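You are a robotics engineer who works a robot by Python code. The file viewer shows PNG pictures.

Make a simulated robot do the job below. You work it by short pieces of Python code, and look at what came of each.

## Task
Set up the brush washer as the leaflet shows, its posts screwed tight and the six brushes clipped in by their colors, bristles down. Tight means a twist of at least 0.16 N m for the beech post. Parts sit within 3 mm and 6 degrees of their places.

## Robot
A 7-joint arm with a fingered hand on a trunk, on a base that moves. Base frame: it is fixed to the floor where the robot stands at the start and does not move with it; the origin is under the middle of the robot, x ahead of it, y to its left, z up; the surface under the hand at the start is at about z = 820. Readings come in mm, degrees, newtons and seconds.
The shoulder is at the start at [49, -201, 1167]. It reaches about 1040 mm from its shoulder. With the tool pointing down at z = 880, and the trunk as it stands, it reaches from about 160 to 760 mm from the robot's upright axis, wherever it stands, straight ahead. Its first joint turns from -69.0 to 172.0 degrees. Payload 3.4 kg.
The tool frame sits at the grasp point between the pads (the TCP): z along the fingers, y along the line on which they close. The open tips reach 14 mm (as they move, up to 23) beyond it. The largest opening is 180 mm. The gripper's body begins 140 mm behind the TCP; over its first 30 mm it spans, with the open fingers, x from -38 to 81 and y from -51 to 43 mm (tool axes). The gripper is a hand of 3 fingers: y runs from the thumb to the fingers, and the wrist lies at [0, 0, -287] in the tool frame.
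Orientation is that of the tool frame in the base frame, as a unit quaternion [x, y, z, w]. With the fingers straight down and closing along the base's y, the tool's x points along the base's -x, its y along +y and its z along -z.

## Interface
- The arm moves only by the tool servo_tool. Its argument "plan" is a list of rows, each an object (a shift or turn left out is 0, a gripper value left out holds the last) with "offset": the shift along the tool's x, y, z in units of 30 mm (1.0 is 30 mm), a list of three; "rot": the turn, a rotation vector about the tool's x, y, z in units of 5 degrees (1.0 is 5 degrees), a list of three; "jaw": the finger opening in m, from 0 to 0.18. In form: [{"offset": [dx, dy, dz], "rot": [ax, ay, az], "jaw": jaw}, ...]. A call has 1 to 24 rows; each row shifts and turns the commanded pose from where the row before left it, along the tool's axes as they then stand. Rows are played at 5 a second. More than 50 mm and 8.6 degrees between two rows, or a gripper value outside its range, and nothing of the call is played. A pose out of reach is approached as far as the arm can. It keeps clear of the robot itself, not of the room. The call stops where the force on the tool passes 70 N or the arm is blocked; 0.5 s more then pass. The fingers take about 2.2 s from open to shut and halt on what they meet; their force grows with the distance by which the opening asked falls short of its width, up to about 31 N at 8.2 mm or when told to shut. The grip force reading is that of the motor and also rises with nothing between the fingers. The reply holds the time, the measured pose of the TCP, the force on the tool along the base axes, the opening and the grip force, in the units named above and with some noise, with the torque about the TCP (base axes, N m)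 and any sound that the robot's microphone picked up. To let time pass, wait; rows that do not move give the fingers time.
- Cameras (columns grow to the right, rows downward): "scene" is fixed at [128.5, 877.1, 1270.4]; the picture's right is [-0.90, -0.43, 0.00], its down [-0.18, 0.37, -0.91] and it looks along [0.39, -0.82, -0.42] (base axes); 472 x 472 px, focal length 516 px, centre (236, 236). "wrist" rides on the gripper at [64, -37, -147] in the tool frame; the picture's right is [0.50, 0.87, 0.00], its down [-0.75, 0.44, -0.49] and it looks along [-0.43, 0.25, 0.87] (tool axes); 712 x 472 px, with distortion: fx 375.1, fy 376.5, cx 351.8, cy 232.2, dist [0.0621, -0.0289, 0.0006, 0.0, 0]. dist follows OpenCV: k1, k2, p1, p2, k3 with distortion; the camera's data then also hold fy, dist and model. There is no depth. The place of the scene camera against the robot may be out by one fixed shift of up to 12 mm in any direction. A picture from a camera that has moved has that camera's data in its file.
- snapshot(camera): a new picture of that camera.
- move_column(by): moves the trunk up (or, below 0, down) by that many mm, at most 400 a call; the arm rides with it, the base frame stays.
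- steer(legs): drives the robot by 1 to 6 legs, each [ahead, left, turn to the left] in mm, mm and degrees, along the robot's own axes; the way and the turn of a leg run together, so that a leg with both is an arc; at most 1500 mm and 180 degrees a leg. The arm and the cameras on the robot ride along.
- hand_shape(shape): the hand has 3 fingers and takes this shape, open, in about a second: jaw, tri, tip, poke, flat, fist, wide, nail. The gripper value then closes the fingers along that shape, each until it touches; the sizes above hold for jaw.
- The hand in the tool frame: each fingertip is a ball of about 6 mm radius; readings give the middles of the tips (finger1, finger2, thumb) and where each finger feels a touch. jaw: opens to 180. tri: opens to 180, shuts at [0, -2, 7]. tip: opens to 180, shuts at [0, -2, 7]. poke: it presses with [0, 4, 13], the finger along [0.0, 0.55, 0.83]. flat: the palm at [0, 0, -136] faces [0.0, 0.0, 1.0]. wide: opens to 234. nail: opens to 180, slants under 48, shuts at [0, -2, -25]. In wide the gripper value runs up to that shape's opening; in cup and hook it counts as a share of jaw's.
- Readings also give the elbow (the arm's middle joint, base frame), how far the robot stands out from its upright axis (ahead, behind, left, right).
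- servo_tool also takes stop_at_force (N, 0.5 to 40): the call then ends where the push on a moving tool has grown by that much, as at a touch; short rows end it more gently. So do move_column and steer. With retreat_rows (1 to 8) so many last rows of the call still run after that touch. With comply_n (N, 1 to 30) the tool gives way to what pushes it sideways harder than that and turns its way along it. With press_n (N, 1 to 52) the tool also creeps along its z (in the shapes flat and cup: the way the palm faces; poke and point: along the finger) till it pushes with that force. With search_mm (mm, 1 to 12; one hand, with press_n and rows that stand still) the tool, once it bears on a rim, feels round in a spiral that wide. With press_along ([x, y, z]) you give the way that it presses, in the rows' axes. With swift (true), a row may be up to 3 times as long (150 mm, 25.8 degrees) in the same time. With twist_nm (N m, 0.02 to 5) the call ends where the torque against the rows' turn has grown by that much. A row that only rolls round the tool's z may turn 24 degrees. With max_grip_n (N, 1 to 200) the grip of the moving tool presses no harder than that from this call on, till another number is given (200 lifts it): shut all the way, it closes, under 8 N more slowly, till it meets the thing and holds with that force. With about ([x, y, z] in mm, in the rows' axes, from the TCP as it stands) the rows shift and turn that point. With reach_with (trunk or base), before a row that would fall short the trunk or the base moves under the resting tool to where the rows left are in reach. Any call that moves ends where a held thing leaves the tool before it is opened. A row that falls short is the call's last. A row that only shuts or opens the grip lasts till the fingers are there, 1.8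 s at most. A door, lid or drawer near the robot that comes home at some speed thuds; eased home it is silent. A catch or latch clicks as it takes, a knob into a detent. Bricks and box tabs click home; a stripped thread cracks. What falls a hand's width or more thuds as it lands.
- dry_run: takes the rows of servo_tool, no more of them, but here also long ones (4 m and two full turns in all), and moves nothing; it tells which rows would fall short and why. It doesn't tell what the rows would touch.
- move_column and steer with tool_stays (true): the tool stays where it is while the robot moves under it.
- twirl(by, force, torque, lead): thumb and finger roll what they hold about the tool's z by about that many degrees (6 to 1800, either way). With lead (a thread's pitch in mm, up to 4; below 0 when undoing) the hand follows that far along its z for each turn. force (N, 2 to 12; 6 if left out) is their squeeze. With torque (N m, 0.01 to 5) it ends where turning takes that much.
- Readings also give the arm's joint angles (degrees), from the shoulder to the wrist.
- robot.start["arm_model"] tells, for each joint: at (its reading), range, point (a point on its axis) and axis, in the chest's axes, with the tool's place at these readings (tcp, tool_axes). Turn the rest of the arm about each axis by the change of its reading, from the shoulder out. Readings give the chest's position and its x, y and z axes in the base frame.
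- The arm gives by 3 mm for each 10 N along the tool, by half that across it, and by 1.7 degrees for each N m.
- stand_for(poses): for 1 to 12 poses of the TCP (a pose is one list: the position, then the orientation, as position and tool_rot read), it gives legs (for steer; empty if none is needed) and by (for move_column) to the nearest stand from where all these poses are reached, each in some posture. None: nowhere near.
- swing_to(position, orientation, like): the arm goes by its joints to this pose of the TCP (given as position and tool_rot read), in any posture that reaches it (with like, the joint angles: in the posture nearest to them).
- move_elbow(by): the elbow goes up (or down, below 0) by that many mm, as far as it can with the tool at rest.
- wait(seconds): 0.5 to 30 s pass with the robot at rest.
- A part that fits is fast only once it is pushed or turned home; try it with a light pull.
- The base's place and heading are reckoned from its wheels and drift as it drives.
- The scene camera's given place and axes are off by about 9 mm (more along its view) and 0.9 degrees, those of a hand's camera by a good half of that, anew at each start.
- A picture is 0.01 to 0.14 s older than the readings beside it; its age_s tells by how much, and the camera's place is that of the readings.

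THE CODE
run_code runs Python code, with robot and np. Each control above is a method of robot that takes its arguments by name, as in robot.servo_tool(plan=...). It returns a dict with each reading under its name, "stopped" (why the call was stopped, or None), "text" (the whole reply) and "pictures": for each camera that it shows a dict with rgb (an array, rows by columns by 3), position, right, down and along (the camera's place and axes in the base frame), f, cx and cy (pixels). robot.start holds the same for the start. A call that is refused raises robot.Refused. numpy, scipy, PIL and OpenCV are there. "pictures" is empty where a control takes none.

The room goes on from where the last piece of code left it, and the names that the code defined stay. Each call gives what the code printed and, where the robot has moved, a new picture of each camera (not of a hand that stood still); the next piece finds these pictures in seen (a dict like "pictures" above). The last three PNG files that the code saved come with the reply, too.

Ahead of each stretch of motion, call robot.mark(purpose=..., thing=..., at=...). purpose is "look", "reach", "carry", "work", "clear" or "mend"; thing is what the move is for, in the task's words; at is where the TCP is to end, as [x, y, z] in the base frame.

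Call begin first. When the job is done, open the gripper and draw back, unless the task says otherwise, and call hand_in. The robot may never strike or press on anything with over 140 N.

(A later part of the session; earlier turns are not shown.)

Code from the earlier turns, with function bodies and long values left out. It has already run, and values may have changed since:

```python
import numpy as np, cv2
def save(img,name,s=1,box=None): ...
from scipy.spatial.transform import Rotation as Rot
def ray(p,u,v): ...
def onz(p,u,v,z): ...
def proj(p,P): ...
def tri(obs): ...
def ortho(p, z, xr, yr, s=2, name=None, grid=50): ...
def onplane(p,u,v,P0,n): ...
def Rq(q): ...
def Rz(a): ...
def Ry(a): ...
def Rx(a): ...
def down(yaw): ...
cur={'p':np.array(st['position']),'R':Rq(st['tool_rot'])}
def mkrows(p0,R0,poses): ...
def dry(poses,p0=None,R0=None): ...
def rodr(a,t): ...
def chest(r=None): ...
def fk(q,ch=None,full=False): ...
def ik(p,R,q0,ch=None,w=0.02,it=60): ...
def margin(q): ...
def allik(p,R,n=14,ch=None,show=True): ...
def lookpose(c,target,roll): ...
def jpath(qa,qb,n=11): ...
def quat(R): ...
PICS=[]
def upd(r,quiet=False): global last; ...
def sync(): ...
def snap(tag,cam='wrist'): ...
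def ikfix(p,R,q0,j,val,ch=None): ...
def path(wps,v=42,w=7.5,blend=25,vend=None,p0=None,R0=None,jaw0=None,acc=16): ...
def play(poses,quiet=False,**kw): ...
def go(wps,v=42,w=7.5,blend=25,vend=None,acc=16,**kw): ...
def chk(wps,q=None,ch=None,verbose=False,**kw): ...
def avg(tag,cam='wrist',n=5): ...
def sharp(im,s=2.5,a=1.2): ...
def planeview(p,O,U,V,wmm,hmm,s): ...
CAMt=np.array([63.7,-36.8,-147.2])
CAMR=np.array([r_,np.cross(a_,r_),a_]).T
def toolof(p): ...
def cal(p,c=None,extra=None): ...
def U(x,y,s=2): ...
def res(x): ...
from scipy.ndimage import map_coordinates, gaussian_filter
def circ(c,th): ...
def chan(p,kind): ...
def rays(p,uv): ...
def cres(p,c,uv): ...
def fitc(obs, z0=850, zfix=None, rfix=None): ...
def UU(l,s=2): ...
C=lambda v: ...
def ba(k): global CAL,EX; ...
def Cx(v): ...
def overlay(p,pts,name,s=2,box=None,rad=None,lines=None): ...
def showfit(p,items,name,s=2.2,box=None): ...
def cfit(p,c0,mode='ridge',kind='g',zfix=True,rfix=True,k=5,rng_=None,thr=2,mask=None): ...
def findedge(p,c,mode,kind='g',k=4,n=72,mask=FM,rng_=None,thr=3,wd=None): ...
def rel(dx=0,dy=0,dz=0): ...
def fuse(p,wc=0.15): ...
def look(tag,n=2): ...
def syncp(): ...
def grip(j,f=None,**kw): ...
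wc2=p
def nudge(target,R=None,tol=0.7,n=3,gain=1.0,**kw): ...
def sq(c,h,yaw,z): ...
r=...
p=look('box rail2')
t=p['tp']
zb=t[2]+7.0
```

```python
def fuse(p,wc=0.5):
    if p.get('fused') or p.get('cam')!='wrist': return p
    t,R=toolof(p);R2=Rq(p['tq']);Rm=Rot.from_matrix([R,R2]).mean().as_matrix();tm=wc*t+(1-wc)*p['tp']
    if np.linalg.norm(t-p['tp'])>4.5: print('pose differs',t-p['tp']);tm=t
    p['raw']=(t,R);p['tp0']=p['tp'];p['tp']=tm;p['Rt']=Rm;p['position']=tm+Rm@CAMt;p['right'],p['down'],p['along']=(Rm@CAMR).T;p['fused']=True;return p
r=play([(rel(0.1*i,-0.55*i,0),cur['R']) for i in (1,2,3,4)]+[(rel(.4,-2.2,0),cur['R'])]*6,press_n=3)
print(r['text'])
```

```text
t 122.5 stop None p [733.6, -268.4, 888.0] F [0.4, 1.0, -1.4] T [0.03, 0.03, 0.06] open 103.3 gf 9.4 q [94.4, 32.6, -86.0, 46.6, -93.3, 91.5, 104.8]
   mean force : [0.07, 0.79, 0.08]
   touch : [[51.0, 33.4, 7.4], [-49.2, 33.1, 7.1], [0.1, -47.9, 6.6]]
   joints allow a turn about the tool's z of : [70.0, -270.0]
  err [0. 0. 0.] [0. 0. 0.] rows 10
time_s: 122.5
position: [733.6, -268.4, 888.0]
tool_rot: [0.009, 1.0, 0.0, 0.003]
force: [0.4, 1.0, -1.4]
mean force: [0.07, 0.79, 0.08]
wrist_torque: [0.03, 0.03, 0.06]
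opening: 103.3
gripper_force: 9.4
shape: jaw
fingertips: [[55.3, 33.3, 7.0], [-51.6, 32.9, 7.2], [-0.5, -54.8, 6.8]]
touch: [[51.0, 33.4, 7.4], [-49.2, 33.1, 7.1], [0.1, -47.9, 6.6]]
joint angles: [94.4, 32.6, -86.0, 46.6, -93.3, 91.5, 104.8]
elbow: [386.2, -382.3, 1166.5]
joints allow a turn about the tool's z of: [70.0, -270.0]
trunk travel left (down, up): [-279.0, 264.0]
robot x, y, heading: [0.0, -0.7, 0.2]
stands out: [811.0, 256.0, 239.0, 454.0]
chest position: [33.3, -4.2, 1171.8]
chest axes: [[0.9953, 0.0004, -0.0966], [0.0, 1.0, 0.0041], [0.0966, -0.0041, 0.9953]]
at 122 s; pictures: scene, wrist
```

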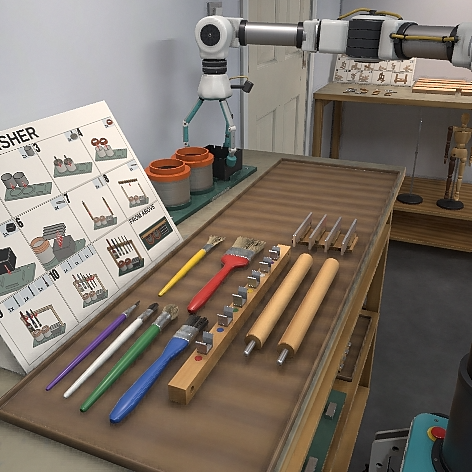

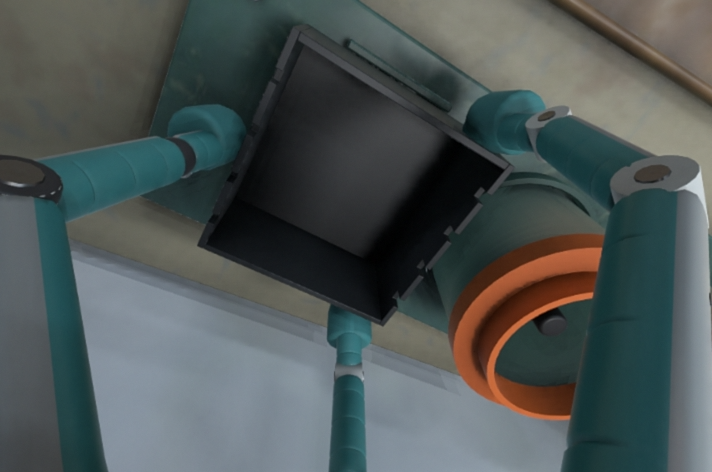

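```python
r=play([(rel(-.3,.7,-3*i),cur['R']) for i in range(1,5)],stop_at_force=5)
print(r['fingertips'])
```

```text
t 124.0 stop stopped in row 4: the force on the tool changed by as much as was asked; the commanded pose now lies on the row's line, as far along as the tool got p [734.7, -266.7, 881.1] F [0.5, -0.8, 1.4] T [0.04, 0.05, 0.0] open 103.2 gf 9.2 q [94.0, 32.5, -86.0, 46.3, -93.4, 91.1, 104.7]
   touch : [[50.6, 33.9, 7.5], [-50.2, 31.9, 7.6], [-0.3, -49.3, 7.3]]
   joints allow a turn about the tool's z of : [70.0, -270.0]
   stopped in row 4 : the force on the tool changed by as much as was asked; the commanded pose now lies on the row's line, as far along as the tool got
STOPPED stopped in row 4: the force on the tool changed by as much as was asked; the commanded pose now lies on the row's line, as far along as the tool got
[[55.3, 33.3, 7.0], [-52.9, 32.2, 7.4], [-0.5, -54.8, 6.8]]
at 124 s; pictures: scene, wrist
```

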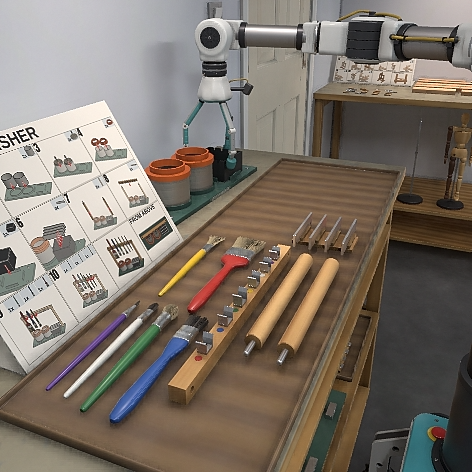

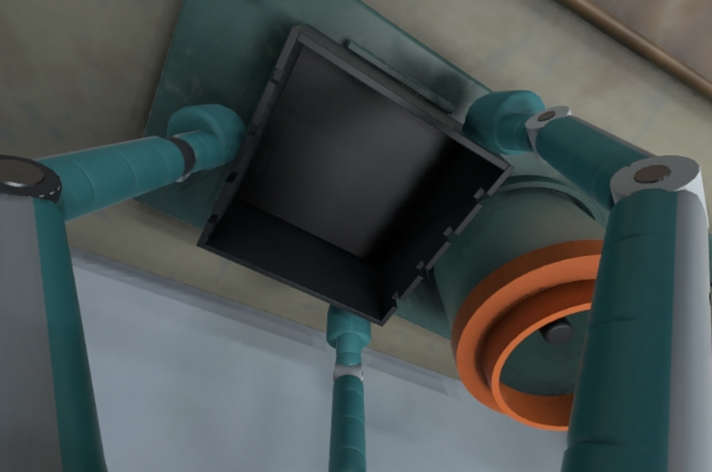

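```python
robot.mark(purpose='clear',thing='black box',at=[733,-268,925])
grip(130)
RIB={'A':np.array([405.2,-8.5]),'B':np.array([375.2,-10]),'C':np.array([345.3,-11.5]),'D':np.array([315.4,-13])}
robot.mark(purpose='reach',thing='first rib',at=[403,-8,862])
wp=[((732,-269,930),down(0)),((640,-250,945),down(15)),((440,-40,930),down(80)),((402.6,-8.6,893),down(92.8))];chk(wp)
ps=path(wp,blend=15);k=next(i for i,x in enumerate(ps) if x[0][0]<660)
r=play([(x[0],x[1],None if i<k else 24) for i,x in enumerate(ps)]);print(r['fingertips'])
p=look('ribA');wrA=p;save(p['rgb'],'a.png',2.2)
s4=avg('scene4','scene',6);save(sharp(cv2.resize(s4['rgb'][130:260,270:380],None,fx=11,fy=11,interpolation=cv2.INTER_CUBIC),6,.6),'b.png')
Ur=Rz(2.8)@np.array([0,-1,0.]);O=np.array([403.2,-8.5,868])-Ur*70
im=planeview(wc2,O,Ur,[0,0,-1],140,50,10);save(np.clip((im/255.)**0.6*330-60,0,255),'c.png')
```

```text
t 125.5 stop None p [733.2, -267.2, 880.1] F [0.5, -0.8, -0.4] T [-0.02, 0.04, 0.0] open 128.7 gf 0.1 q [93.9, 32.5, -86.0, 46.6, -93.4, 91.1, 104.9]
   mean force : [0.13, -0.16, 0.34]
   joints allow a turn about the tool's z of : [70.0, -270.0]
  err [-1.5 -0.5 -1. ] [-0.11  0.   -0.  ] rows 1
  tips [[62.1, 35.4, 7.1], [-62.1, 35.7, 7.2], [-0.1, -71.7, 6.4]]
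chk worst 0.0 margin 20.7 end q [104.98  29.61 -99.33 114.1  -84.23  82.47  80.63]
t 129.1 stop None p [398.4, -9.2, 893.8] F [0.5, -1.5, 0.2] T [-0.03, -0.01, -0.01] open 23.4 gf 0.1 q [92.5, 29.1, -85.3, 114.5, -91.1, 94.5, 82.2]
   joints allow a turn about the tool's z of : [90.0, -250.0]
  err [-4.2 -0.6  0.8] [-0.24 -0.09  0.12] rows 16
[[15.9, 8.5, 6.7], [-16.2, 8.2, 6.8], [0.4, -18.2, 6.6]]
at 129 s; pictures: scene, wrist, a.png, b.png, c.png
```

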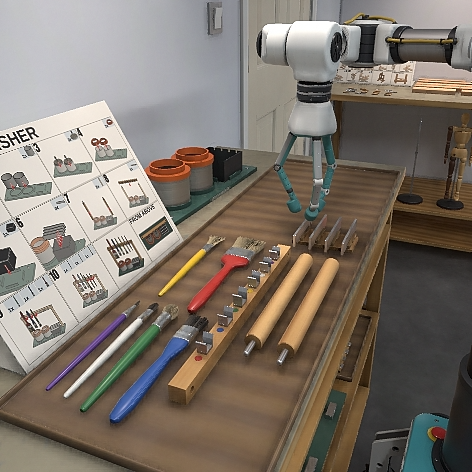

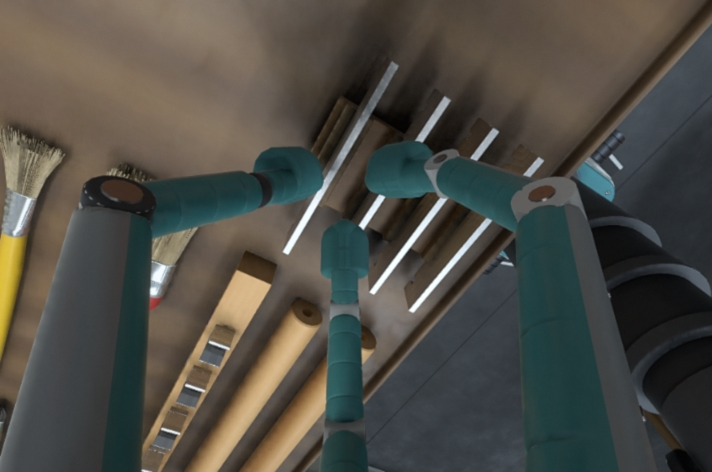

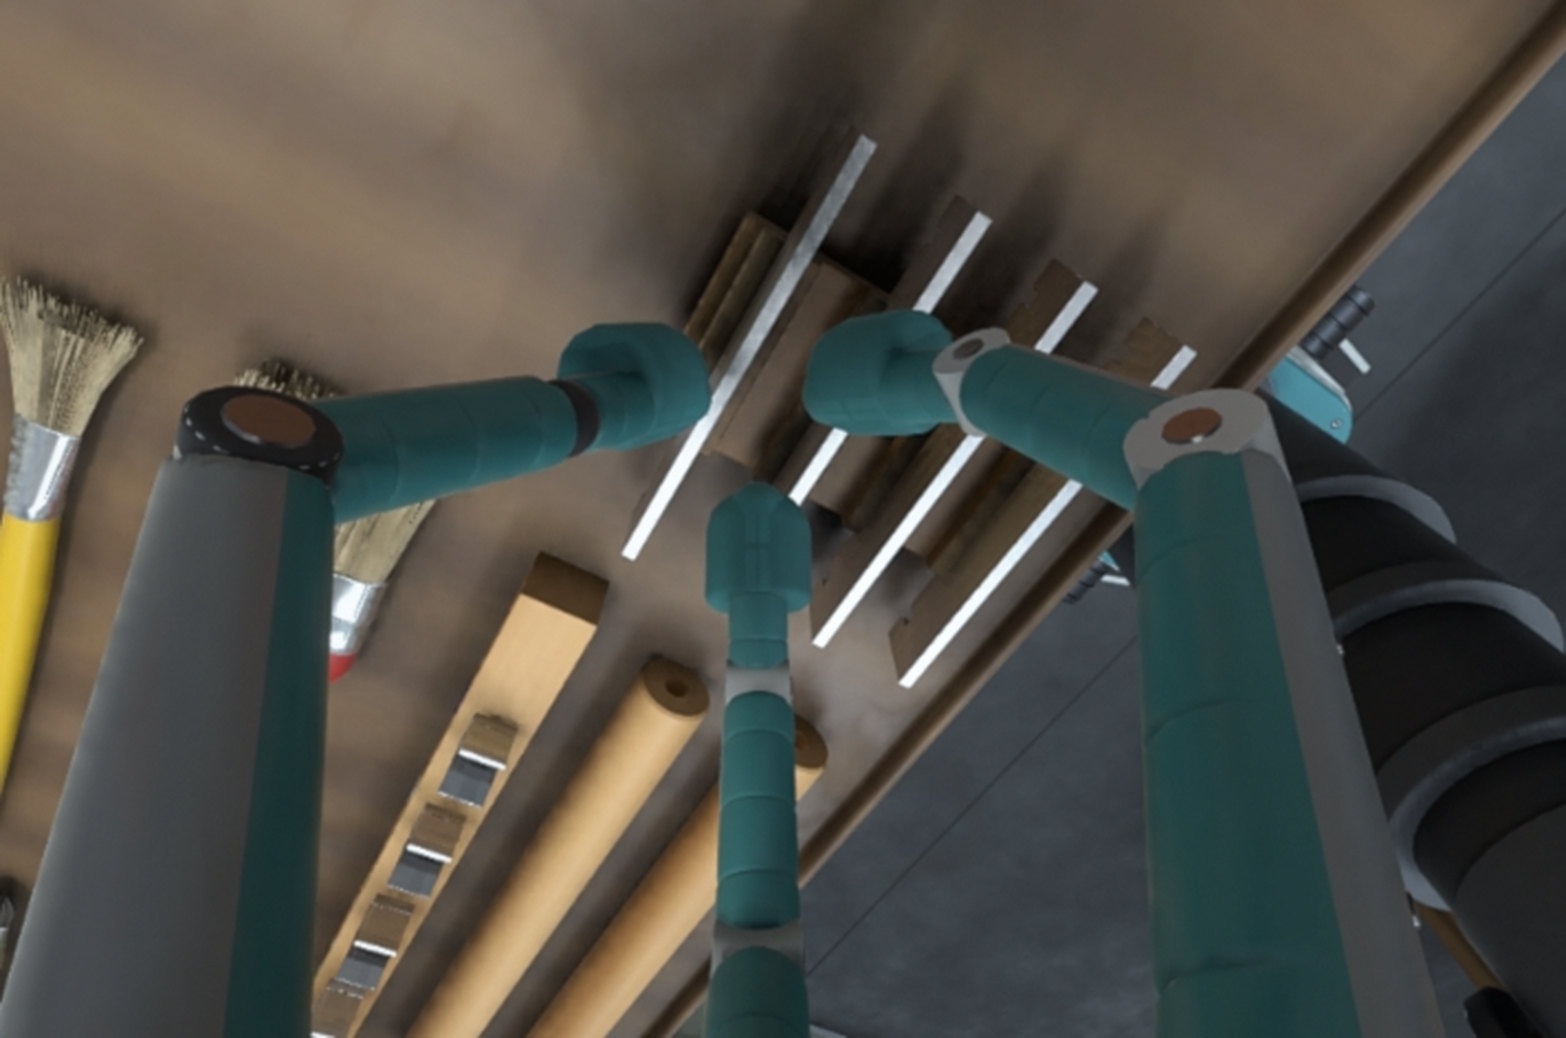

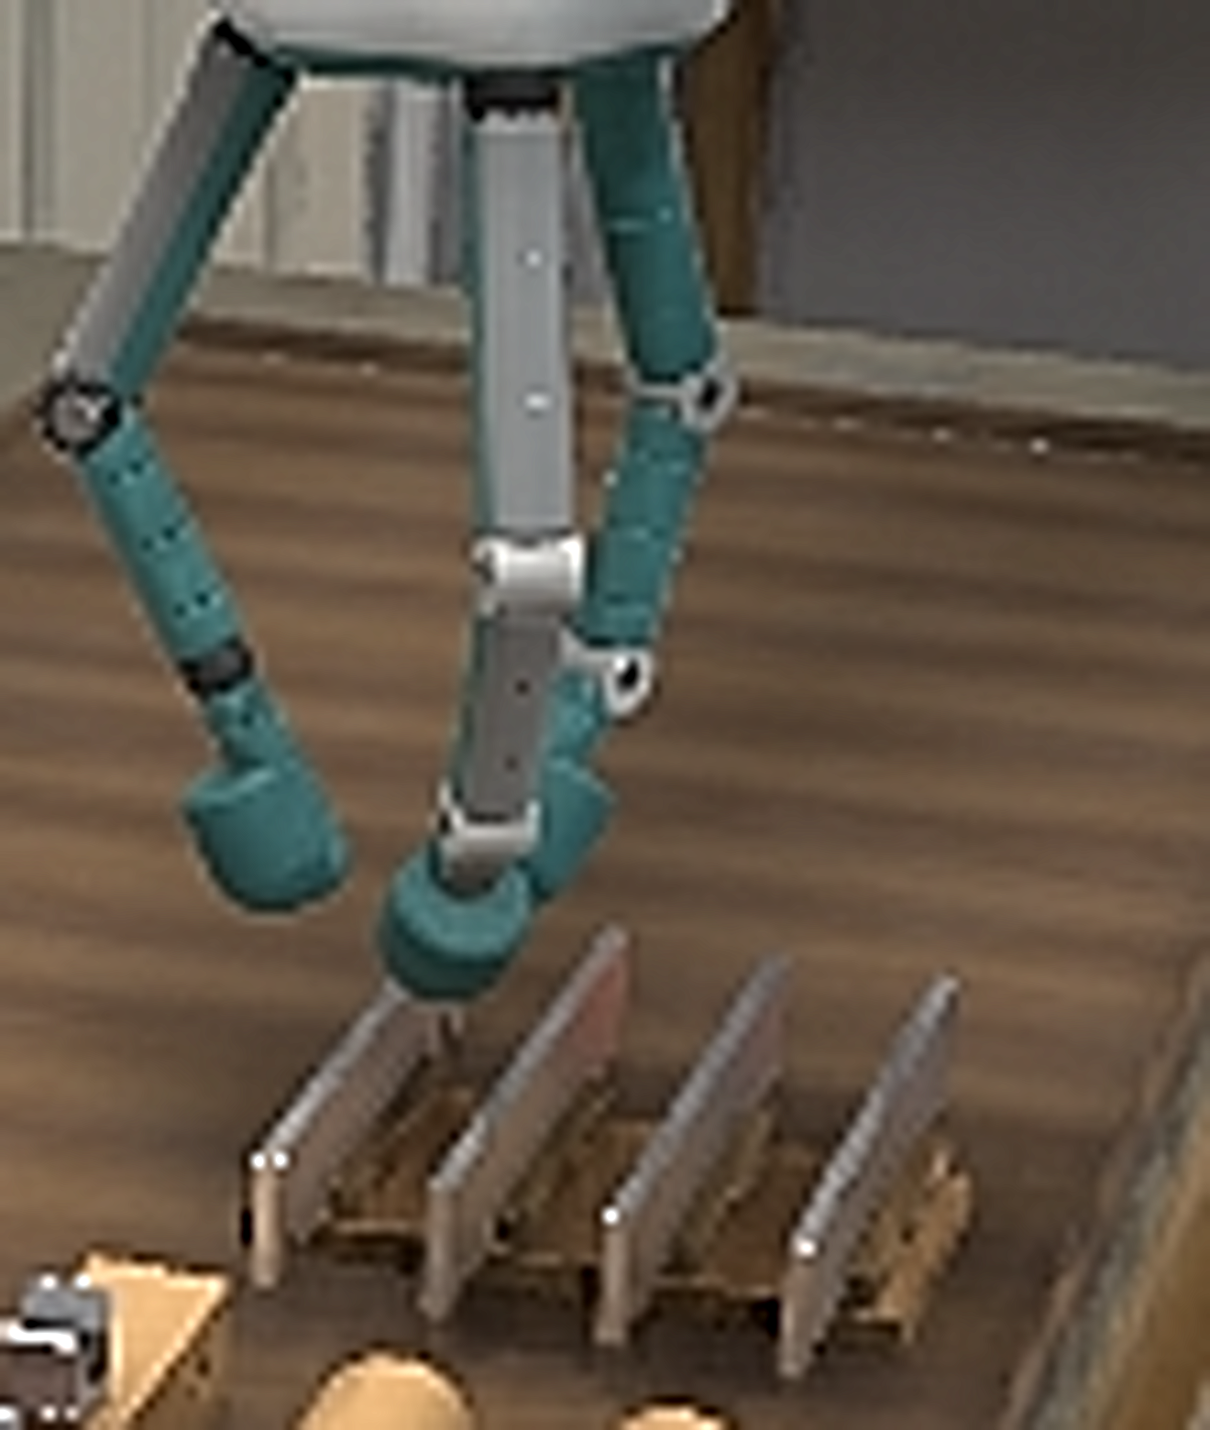

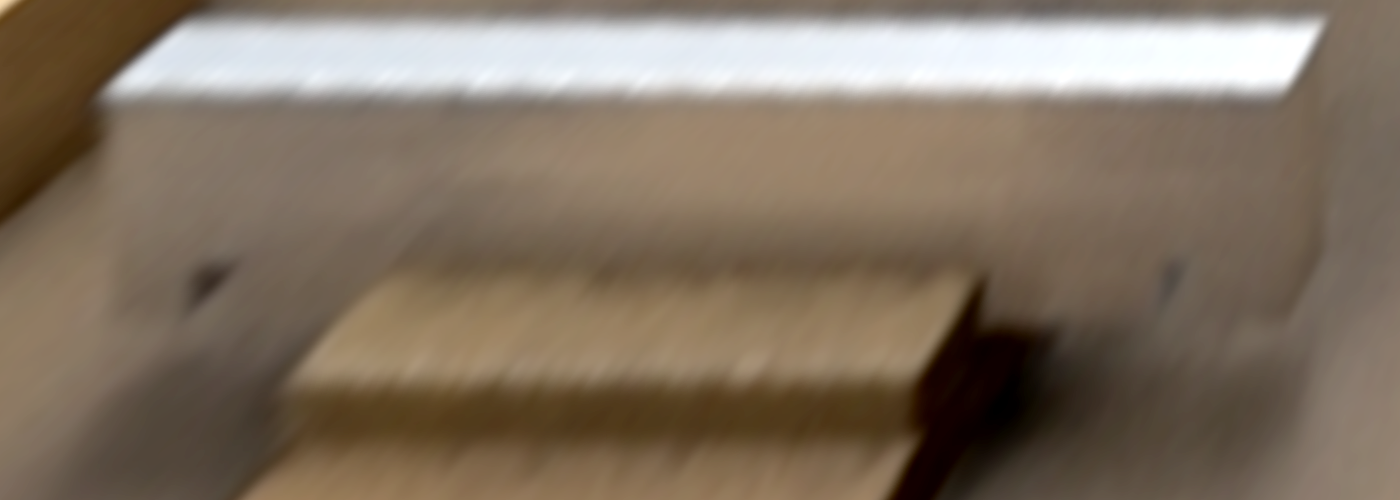

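```python
ortho(wrA,858.7,(300,425),(-85,65),8,'a.png',grid=10)
def ribfit(p,c,yaw,z,spans=((-57,-35),(35,57)),tilt=0,k=7):
    # centre line of a bright 4 mm top face; returns x offsets along the rib
    d=Rz(yaw)@np.array([0,1,0.]);n=Rz(yaw)@np.array([1,0,0.]);g=chan(p,'g');out=[]
    s=np.arange(-k-4,k+4,.05)
    for a,b in spans:
        for t in np.arange(a,b,2.):
            P=np.array([c[0],c[1],z])+d*t+s[:,None]*n;P[:,2]+=tilt*t;uv=proj(p,P);pr=gaussian_filter(map_coordinates(g,[uv[:,1],uv[:,0]],order=1),4);gr=np.gradient(pr)
            f=np.sqrt(np.maximum(np.roll(gr,40),0)*np.maximum(-np.roll(gr,-40),0));f[np.abs(s)>k]=0;j=f.argmax()
            if f[j]>.6: out.append((t,s[j]))
    o=np.array(out);w=np.polyfit(o[:,0],o[:,1],1)
    for _ in range(3):
        m=np.abs(np.polyval(w,o[:,0])-o[:,1]);m=m<max(.35,2*np.median(m));w=np.polyfit(o[m,0],o[m,1],1)
    c=np.array(c[:2],float)+n[:2]*w[1];yaw=yaw-np.degrees(np.arctan(w[0]));d=Rz(yaw)@np.array([0,1,0.]);ends=[]
    for sg in(-1,1):
        t=np.arange(50,70,.05)*sg;P=np.array([c[0],c[1],z])+t[:,None]*d;P[:,2]+=tilt*t;uv=proj(p,P);pr=gaussian_filter(map_coordinates(g,[uv[:,1],uv[:,0]],order=1),6);ends.append(t[np.gradient(pr).argmin()])
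    return c+d[:2]*np.mean(ends),round(yaw,2),round(ends[1]-ends[0],1),int(m.sum())
for k in 'ABCD':
    print(k,ribfit(wrA,RIB[k],2.8,858.7),ribfit(wc2,RIB[k],2.8,858.7,spans=((-57,10),)))
print(wrA['tp'],wrA['tp0'])
```

```text
A (array([405.11,  -8.58]), np.float64(2.69), np.float64(118.3), 22) (array([405.36,  -7.57]), np.float64(2.82), np.float64(118.6), 34)
B (array([374.83,  -7.11]), np.float64(2.77), np.float64(124.2), 11) (array([375.27,  -9.07]), np.float64(2.85), np.float64(118.4), 34)
C (array([344.97, -11.44]), np.float64(2.73), np.float64(118.5), 19) (array([345.28, -11.58]), np.float64(2.81), np.float64(116.1), 34)
D (array([314.9 , -12.82]), np.float64(2.75), np.float64(118.4), 16) (array([315.08, -10.91]), np.float64(2.84), np.float64(120.5), 34)
[398.51  -9.81 892.93] [398.4  -9.2 893.8]
at 129 s; pictures: a.png
```

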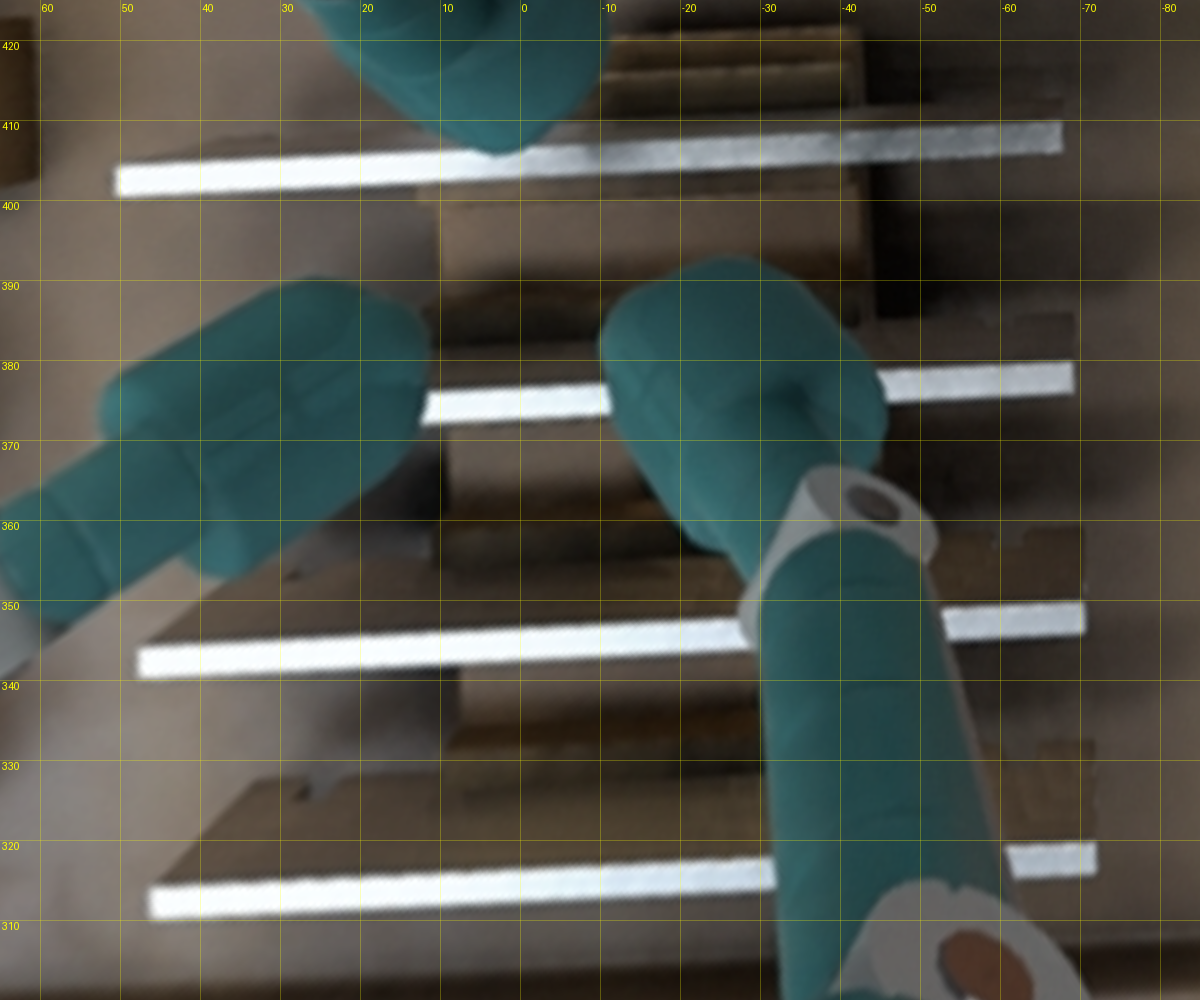

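```python
cur['p']=wrA['tp'].copy()
r=go([((401.9,-8.6,882),None),((401.9,-8.6,861.5),None)],v=6,acc=6,blend=2,stop_at_force=4)
print(r['fingertips'])
if not r['stopped']:
    r=grip(0,8)
    p=look('ribA held');print(p['tp'],ribfit(p,RIB['A'],2.75,858.7));save(p['rgb'],'a.png',2.2)
```

```text
t 130.9 stop None p [402.3, -8.3, 861.1] F [0.7, 0.0, 0.1] T [0.0, -0.02, -0.02] open 23.4 gf 0.1 q [90.2, 29.1, -88.0, 113.6, -94.3, 91.8, 81.5]
   joints allow a turn about the tool's z of : [90.0, -250.0]
  err [ 0.4  0.3 -0.4] [-0.16 -0.    0.04] rows 6
[[15.9, 8.5, 6.7], [-16.2, 8.2, 6.8], [0.4, -18.2, 6.6]]
t 132.3 stop None p [402.5, -8.4, 860.8] F [1.0, -0.8, -0.1] T [-0.02, -0.03, -0.03] open 2.5 gf 8.0 q [90.2, 29.1, -88.0, 113.6, -94.4, 91.7, 81.5]
   mean force : [0.08, -0.12, 0.28]
   touch : [[3.0, 0.6, 6.5], [-3.1, 1.2, 6.7], [0.9, -3.6, 6.7]]
   joints allow a turn about the tool's z of : [90.0, -250.0]
  err [ 0.6  0.2 -0.7] [-0.16 -0.    0.04] rows 1
  tips [[3.9, 4.0, 6.9], [-4.7, 4.0, 6.5], [0.1, -7.4, 6.5]]
[401.96  -8.59 861.32] (array([404.4 ,  -8.51]), np.float64(2.64), np.float64(118.1), 22)
at 132 s; pictures: scene, wrist, a.png
```

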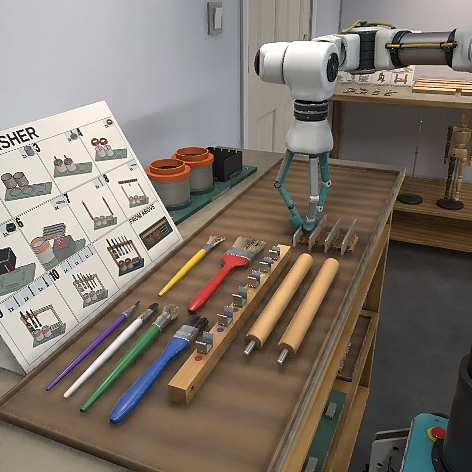

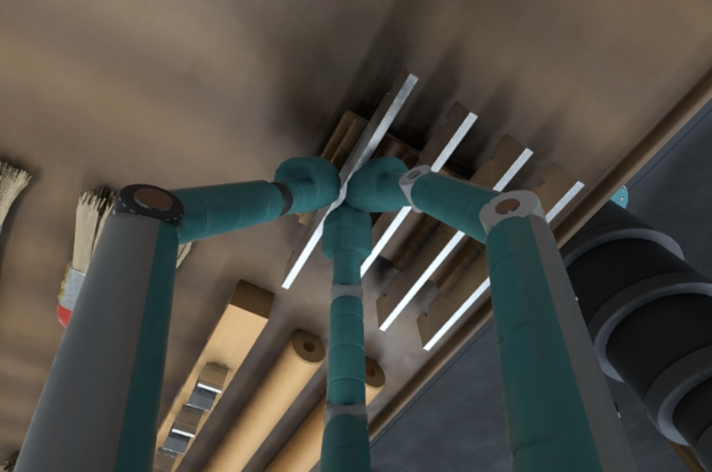

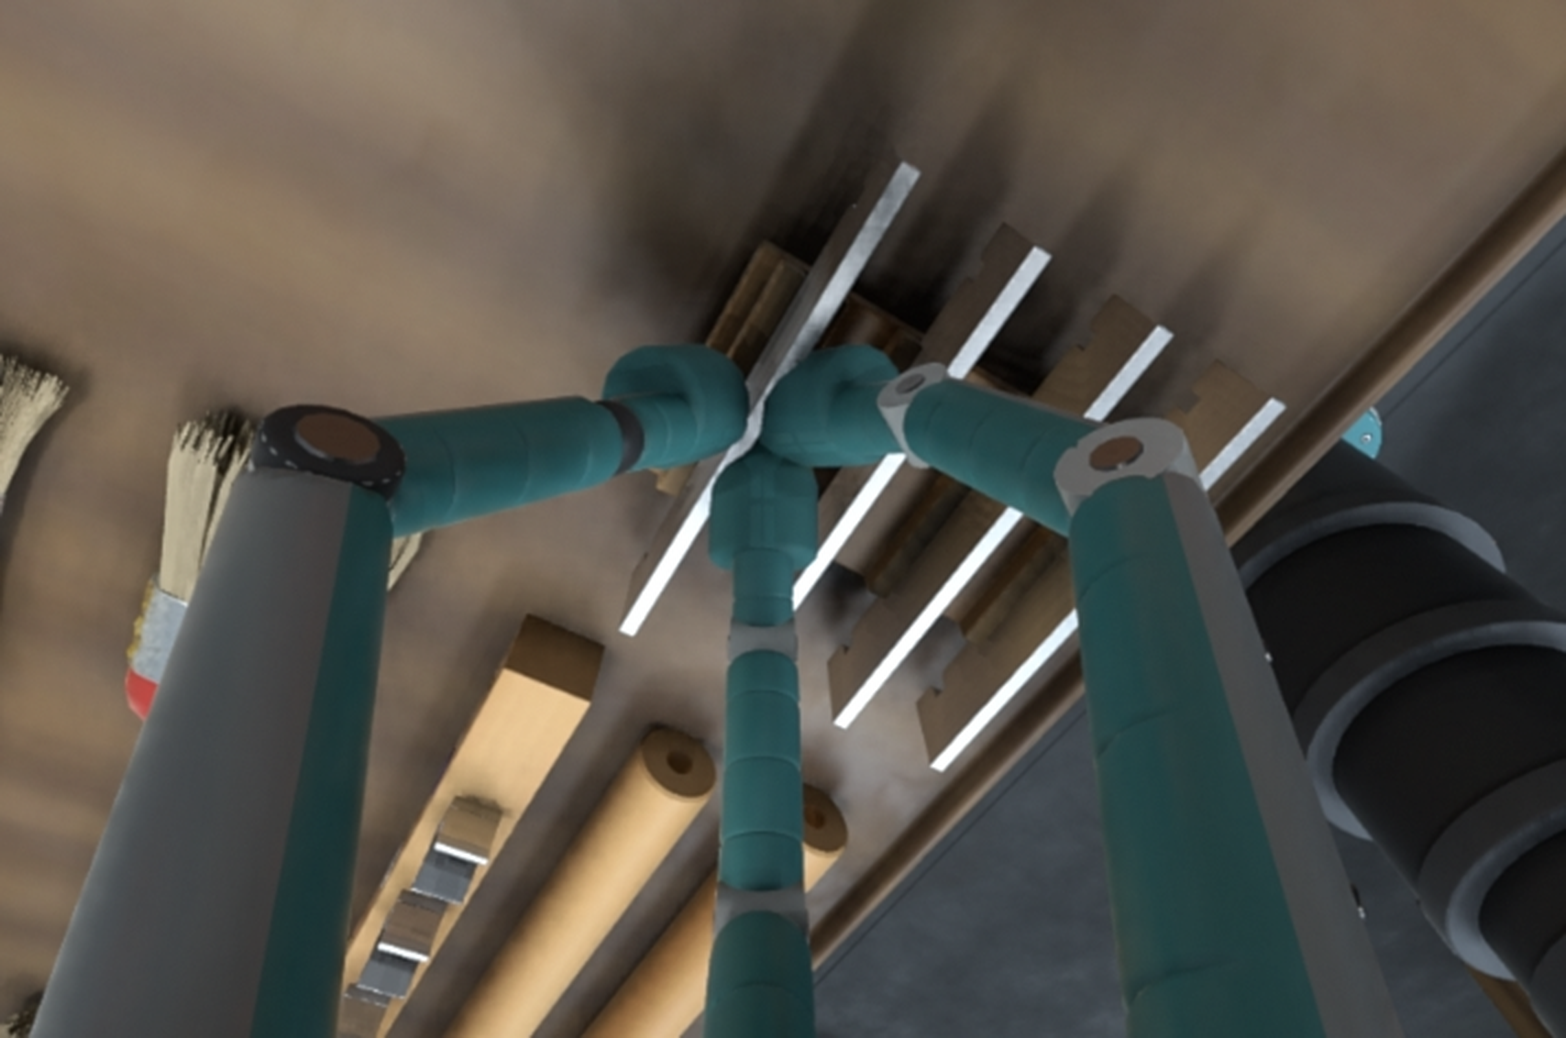

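```python
def ribintool(p,c,yaw,z):
    c2,y2,L,n=ribfit(p,c,yaw,z);return p['Rt'].T@(np.r_[c2,z]-p['tp']),y2
RT,_=ribintool(p,RIB['A'],2.75,858.7);print(RT)
robot.mark(purpose='carry',thing='first rib',at=[717.6,-266,901])
wp=[((402,-8.6,905),None),((560,-230,940),down(90)),((690,-275,938),down(89.1)),((717.6,-267,921),down(89.1))];chk(wp)
r=go(wp,blend=15);print(r['fingertips'])
p=look('ribA over');c=p['tp']+p['Rt']@RT;print(p['tp'],c,ribfit(p,c,-.9,c[2]))
ortho(p,888.4,(665,795),(-335,-195),8,'a.png',grid=10);save(p['rgb'],'b.png',2.2)
```

```text
[ 0.04 -2.44  2.62]
chk worst 0.0 margin 24.0 end q [101.34  34.31 -98.11  49.3  -83.05  89.81  15.52]
t 135.7 stop None p [720.6, -267.2, 918.9] F [0.7, 0.2, -0.4] T [0.0, 0.0, 0.0] open 2.3 gf 8.0 q [96.6, 34.4, -83.3, 50.5, -94.2, 96.0, 16.9]
   touch : [[3.2, 0.8, 6.8], [-3.1, 0.3, 6.0], [0.3, -5.1, 7.1]]
   joints allow a turn about the tool's z of : [150.0, -180.0]
  err [ 3.  -0.2 -2.1] [0.08 0.08 0.01] rows 14
[[4.6, 2.6, 7.2], [-5.7, 3.2, 6.9], [0.1, -7.4, 6.5]]
[ 720.77 -267.23  919.83] [ 723.2  -267.31  917.2 ] (array([ 723.65, -267.52]), np.float64(-0.3), np.float64(118.4), 22)
at 136 s; pictures: scene, wrist, a.png, b.png
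```

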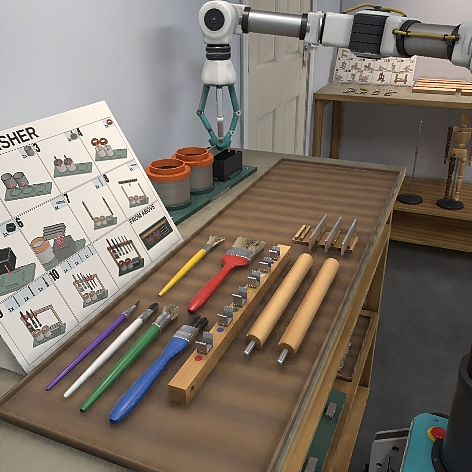

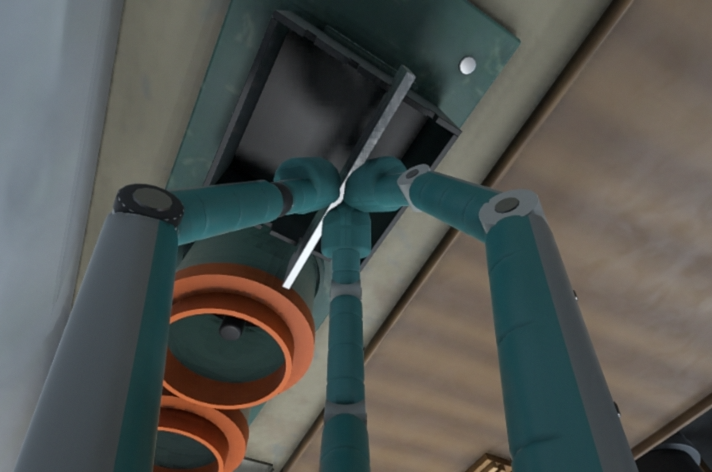

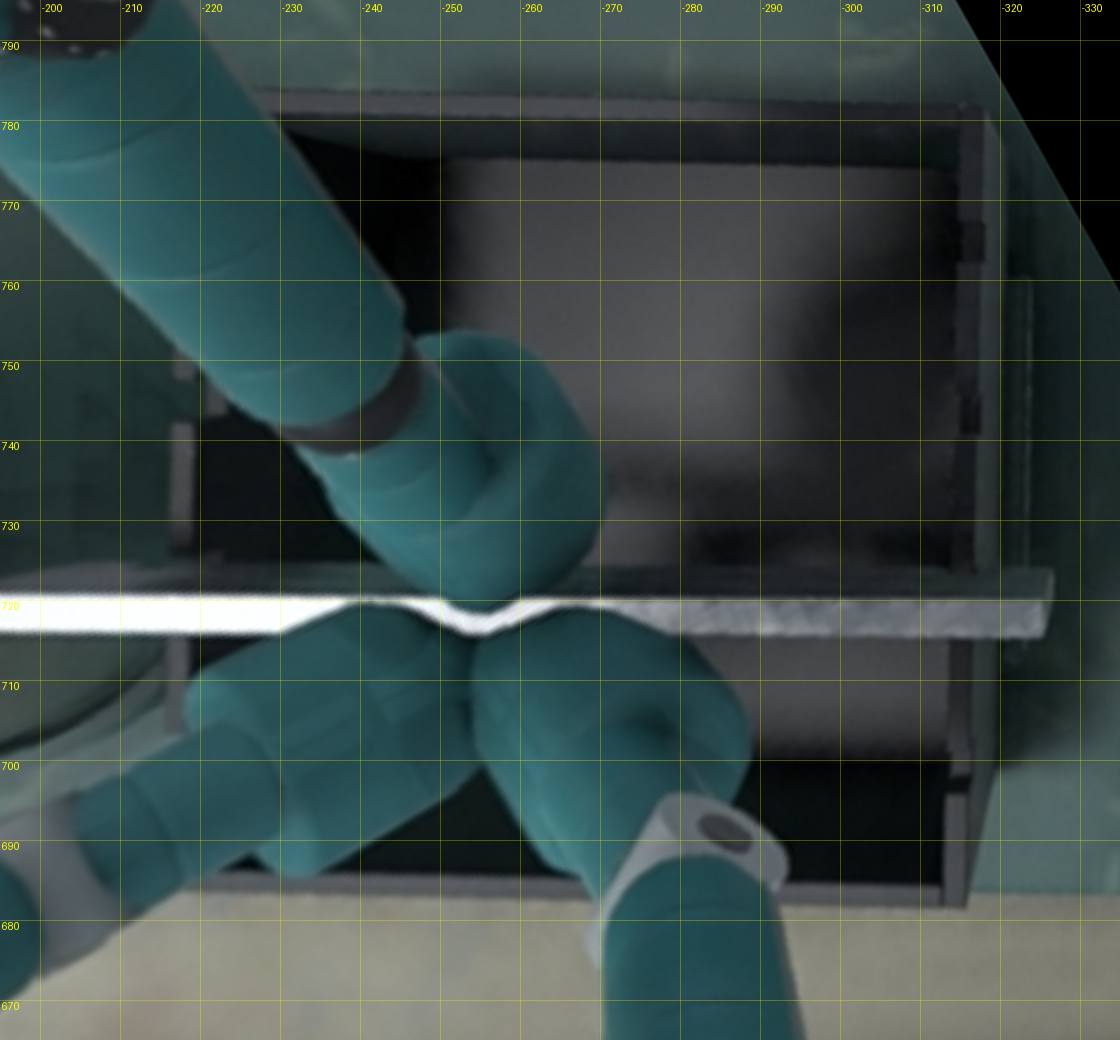

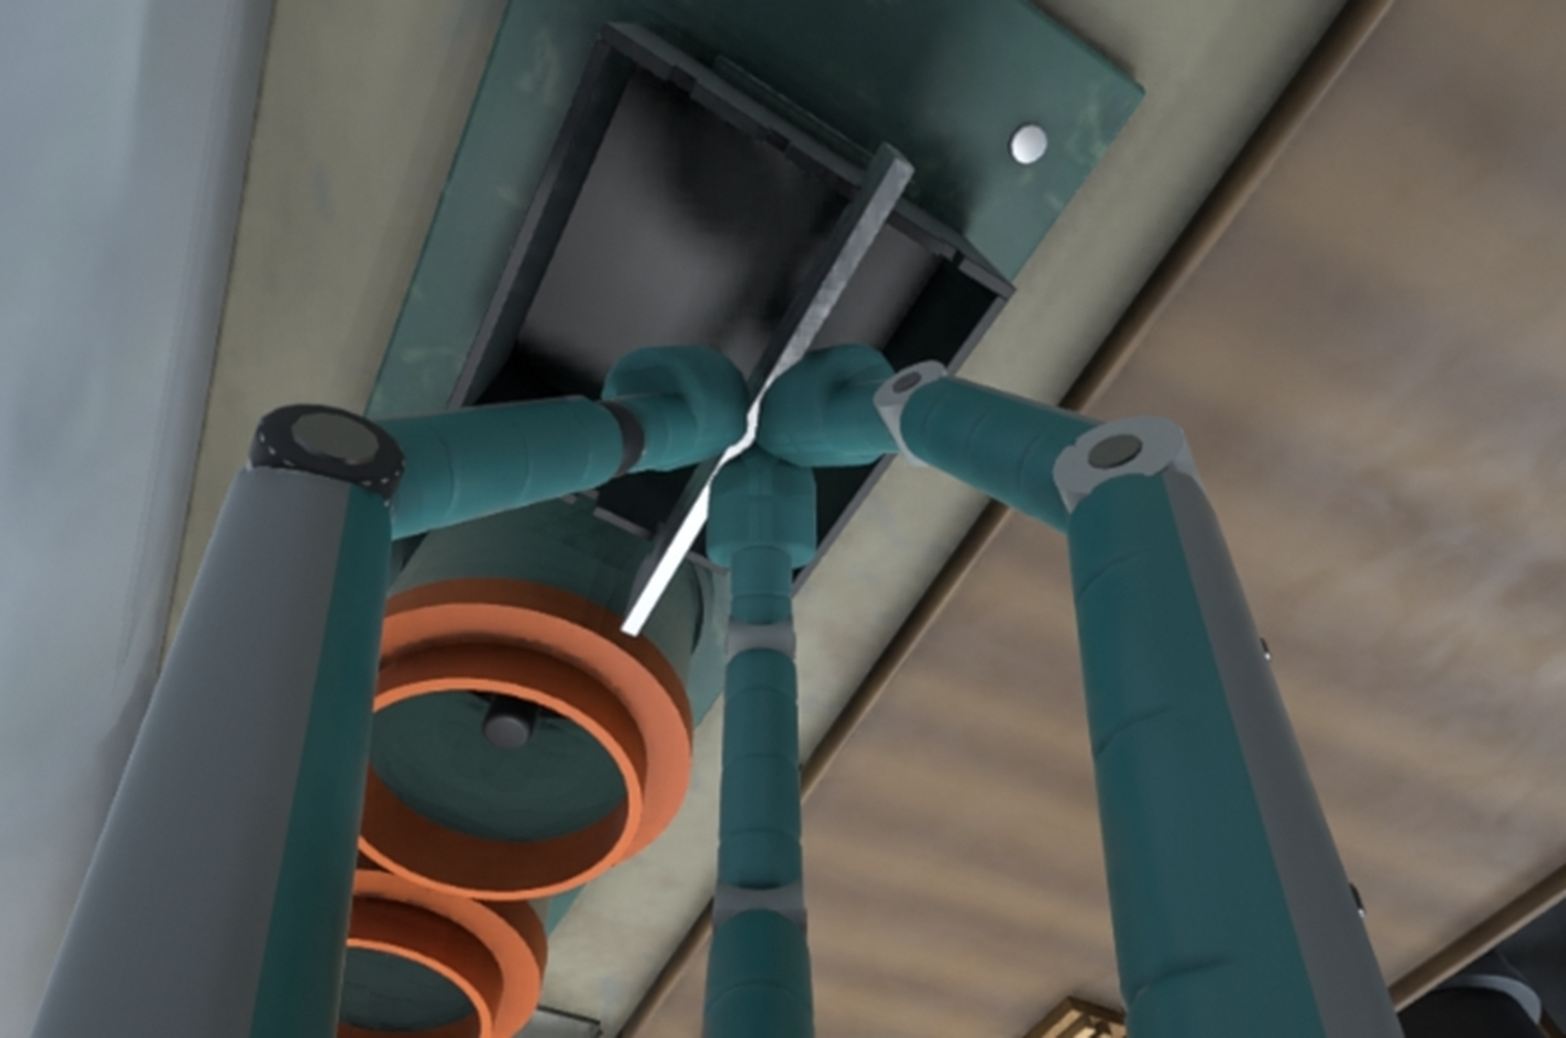

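```python
FMc=np.zeros((472,712),np.uint8)
for poly in ([(0,472),(105,200),(120,178),(270,172),(280,152),(330,150),(350,175),(375,150),(410,155),(425,160),(540,186),(560,230),(650,472)],):
    cv2.fillPoly(FMc,[np.array(poly)],1)
cv2.fillPoly(FMc,[np.array([(185,245),(285,222),(315,222),(318,472),(170,472)])],0);cv2.fillPoly(FMc,[np.array([(378,222),(420,215),(480,245),(505,472),(375,472)])],0)
def boxedges():
    E=[]
    for t in np.arange(-45,46,2.):
        for sg in(-1,1):
            E+=[(sg*50,t,1,0),(sg*47,t,1,0)]
            if min(abs(abs(t)-11),abs(abs(t)-33))>3.5: E+=[(t,sg*50,0,1),(t,sg*47,0,1)]
    for c in(-33,-11,11,33):
        for sg in(-1,1):
            for y in(47.8,48.5,49.2): E+=[(c-2.6,sg*y,1,0),(c+2.6,sg*y,1,0)]
    return np.array(E,float)
BE=boxedges()
def edgefit(p,E,z,x0,mask=FMc,rng=4,gam=.5):
    g=gaussian_filter((chan(p,'g')/255)**gam*255,.6)
    def sc(x):
        R=Rz(x[2])[:2,:2];P=np.c_[E[:,:2]@R.T+x[:2],np.full(len(E),z)];n=np.c_[E[:,2:]@R.T,np.zeros(len(E))]*.45
        a,b=proj(p,P+n),proj(p,P-n);ok=(a[:,0]>1)&(a[:,0]<710)&(a[:,1]>1)&(a[:,1]<470)
        if mask is not None: ok[ok]&=mask[a[ok,1].astype(int),a[ok,0].astype(int)]==0
        d=np.abs(map_coordinates(g,[a[ok,1],a[ok,0]],order=1)-map_coordinates(g,[b[ok,1],b[ok,0]],order=1))
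        return np.sum(np.tanh(d/25))
    best=max(((sc(np.array([x0[0]+i,x0[1]+j,x0[2]])),i,j) for i in np.arange(-rng,rng+.1,.5) for j in np.arange(-rng,rng+.1,.5)))
    from scipy.optimize import minimize
    x=np.array([x0[0]+best[1],x0[1]+best[2],x0[2]]);s=minimize(lambda v:-sc(v),x,method='Nelder-Mead',options=dict(initial_simplex=np.vstack([x,x+np.eye(3)*.4]),xatol=.02,fatol=.01))
    return s.x,round(-s.fun,1)
B,sc_=edgefit(p,BE,888.4,(731.5,-266.3,-1.1));print(B,sc_)
def slot(B,off): return B[:2]+Rz(B[2])[:2,:2]@np.array([off,0])
rc,ry,_,_=ribfit(p,c,-.9,c[2]);d=slot(B,-11)-rc;dyaw=B[2]-ry;print(d,dyaw)
if np.linalg.norm(d)<4:
    r=play([(rel(d[0],d[1],-2),Rz(dyaw)@cur['R']),(rel(d[0],d[1],-4),Rz(dyaw)@cur['R'])])
    p=look('ribA over2');c=p['tp']+p['Rt']@RT;B,sc_=edgefit(p,BE,888.4,B);rc,ry,_,_=ribfit(p,c,-.9,c[2]);d=slot(B,-11)-rc;dyaw=B[2]-ry;print(B,c,d,dyaw)
```

```text
[ 732.83 -266.83   -1.33] 126.1
[-1.82  0.94] -1.0259749840262478
t 136.7 stop None p [716.0, -265.6, 915.2] F [-0.4, 0.1, -0.7] T [-0.02, 0.0, 0.03] open 2.6 gf 7.9 q [96.1, 34.8, -83.3, 51.7, -94.2, 95.7, 18.6]
   touch : [[3.0, -0.3, 7.4], [-2.7, 0.4, 7.3], [-0.1, -4.8, 7.7]]
   joints allow a turn about the tool's z of : [150.0, -190.0]
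  err [ 0.22  0.46 -1.8 ] [0.08 0.08 0.06] rows 2
[ 731.17 -266.7    -1.45] [ 718.95 -265.04  912.36] [ 0.68 -1.25] 0.013436412823573995
at 137 s; pictures: scene, wrist
```

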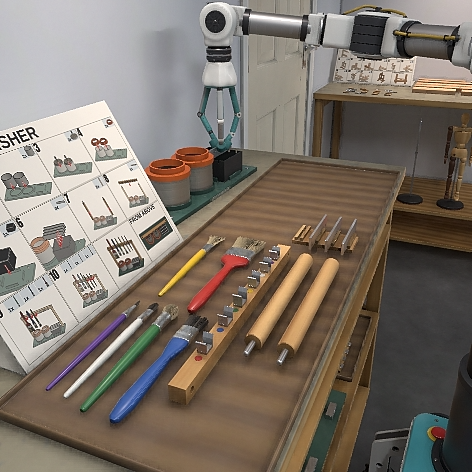

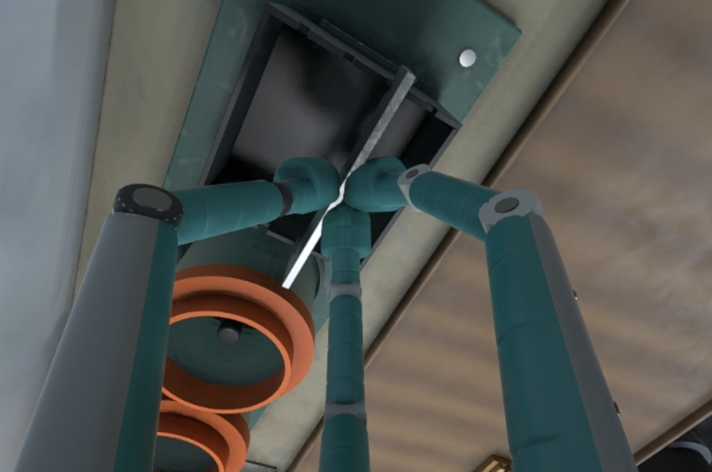

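```python
r=play([(rel(.6,-1.0,-2.5*i),cur['R']) for i in range(0,8)],stop_at_force=3)
def ribstate(tag,off,show=False):
    global p,B
    p=look(tag,1);c=p['tp']+p['Rt']@RT;B,sc_=edgefit(p,BE,888.4,B);rc,ry,L,_=ribfit(p,c,-1.3,c[2]);d=slot(B,off)-rc;print('box',B,'ribtop z',round(c[2],1),'d',d,'dyaw',round(B[2]-ry,2),'L',L);return d,B[2]-ry
ribstate('A1',-11)
```

```text
t 138.7 stop stopped in row 7: the force on the tool changed by as much as was asked; the commanded pose now lies on the row's line, as far along as the tool got p [716.6, -266.2, 905.2] F [-0.6, 0.8, 0.7] T [-0.02, 0.02, 0.01] open 2.9 gf 7.7 q [95.4, 34.8, -83.4, 51.3, -94.4, 94.8, 18.2]
   touch : [[2.6, 0.5, 8.0], [-3.0, -0.1, 6.4], [0.3, -4.3, 7.4]]
   joints allow a turn about the tool's z of : [150.0, -190.0]
   stopped in row 7 : the force on the tool changed by as much as was asked; the commanded pose now lies on the row's line, as far along as the tool got
STOPPED stopped in row 7: the force on the tool changed by as much as was asked; the commanded pose now lies on the row's line, as far along as the tool got
box [ 730.95 -267.46   -1.07] ribtop z 902.3 d [-0.53  0.42] dyaw 0.65 L 116.3
at 139 s; pictures: scene, wrist
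```

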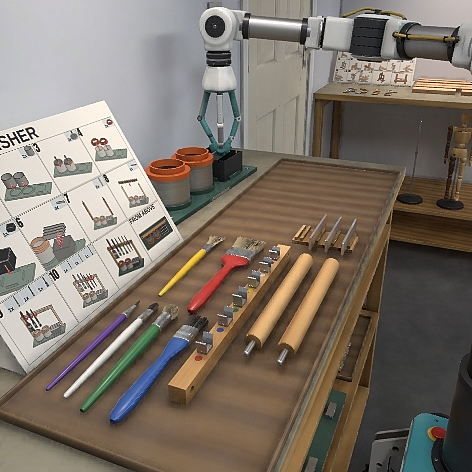

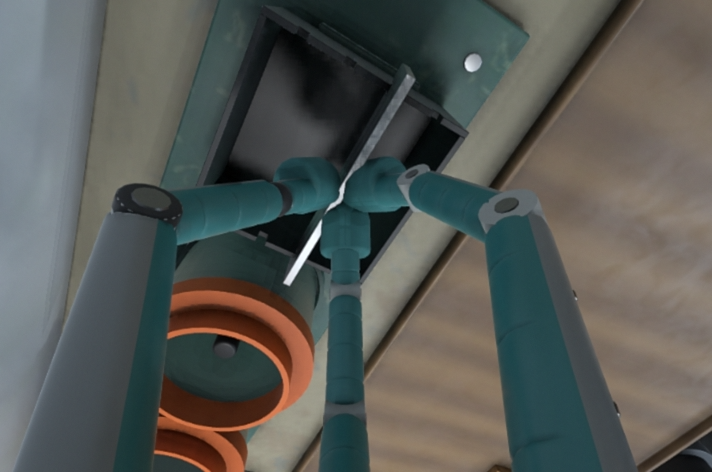

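```python
def zoom2(p,boxes,name,s=9,gam=.6):
    ims=[cv2.resize(p['rgb'][b[1]:b[3],b[0]:b[2]],None,fx=s,fy=s,interpolation=cv2.INTER_CUBIC) for b in boxes];h=max(i.shape[0] for i in ims)
    im=np.hstack([np.pad(i,((0,h-i.shape[0]),(0,6),(0,0))) for i in ims]);save(sharp(np.clip((im/255.)**gam*290-25,0,255),s*.8,.8),name)
p=look('A1b',5)
zoom2(p,[(355,50,445,140),(255,215,345,305)],'a.png')
```

```text
at 139 s; pictures: a.png
```

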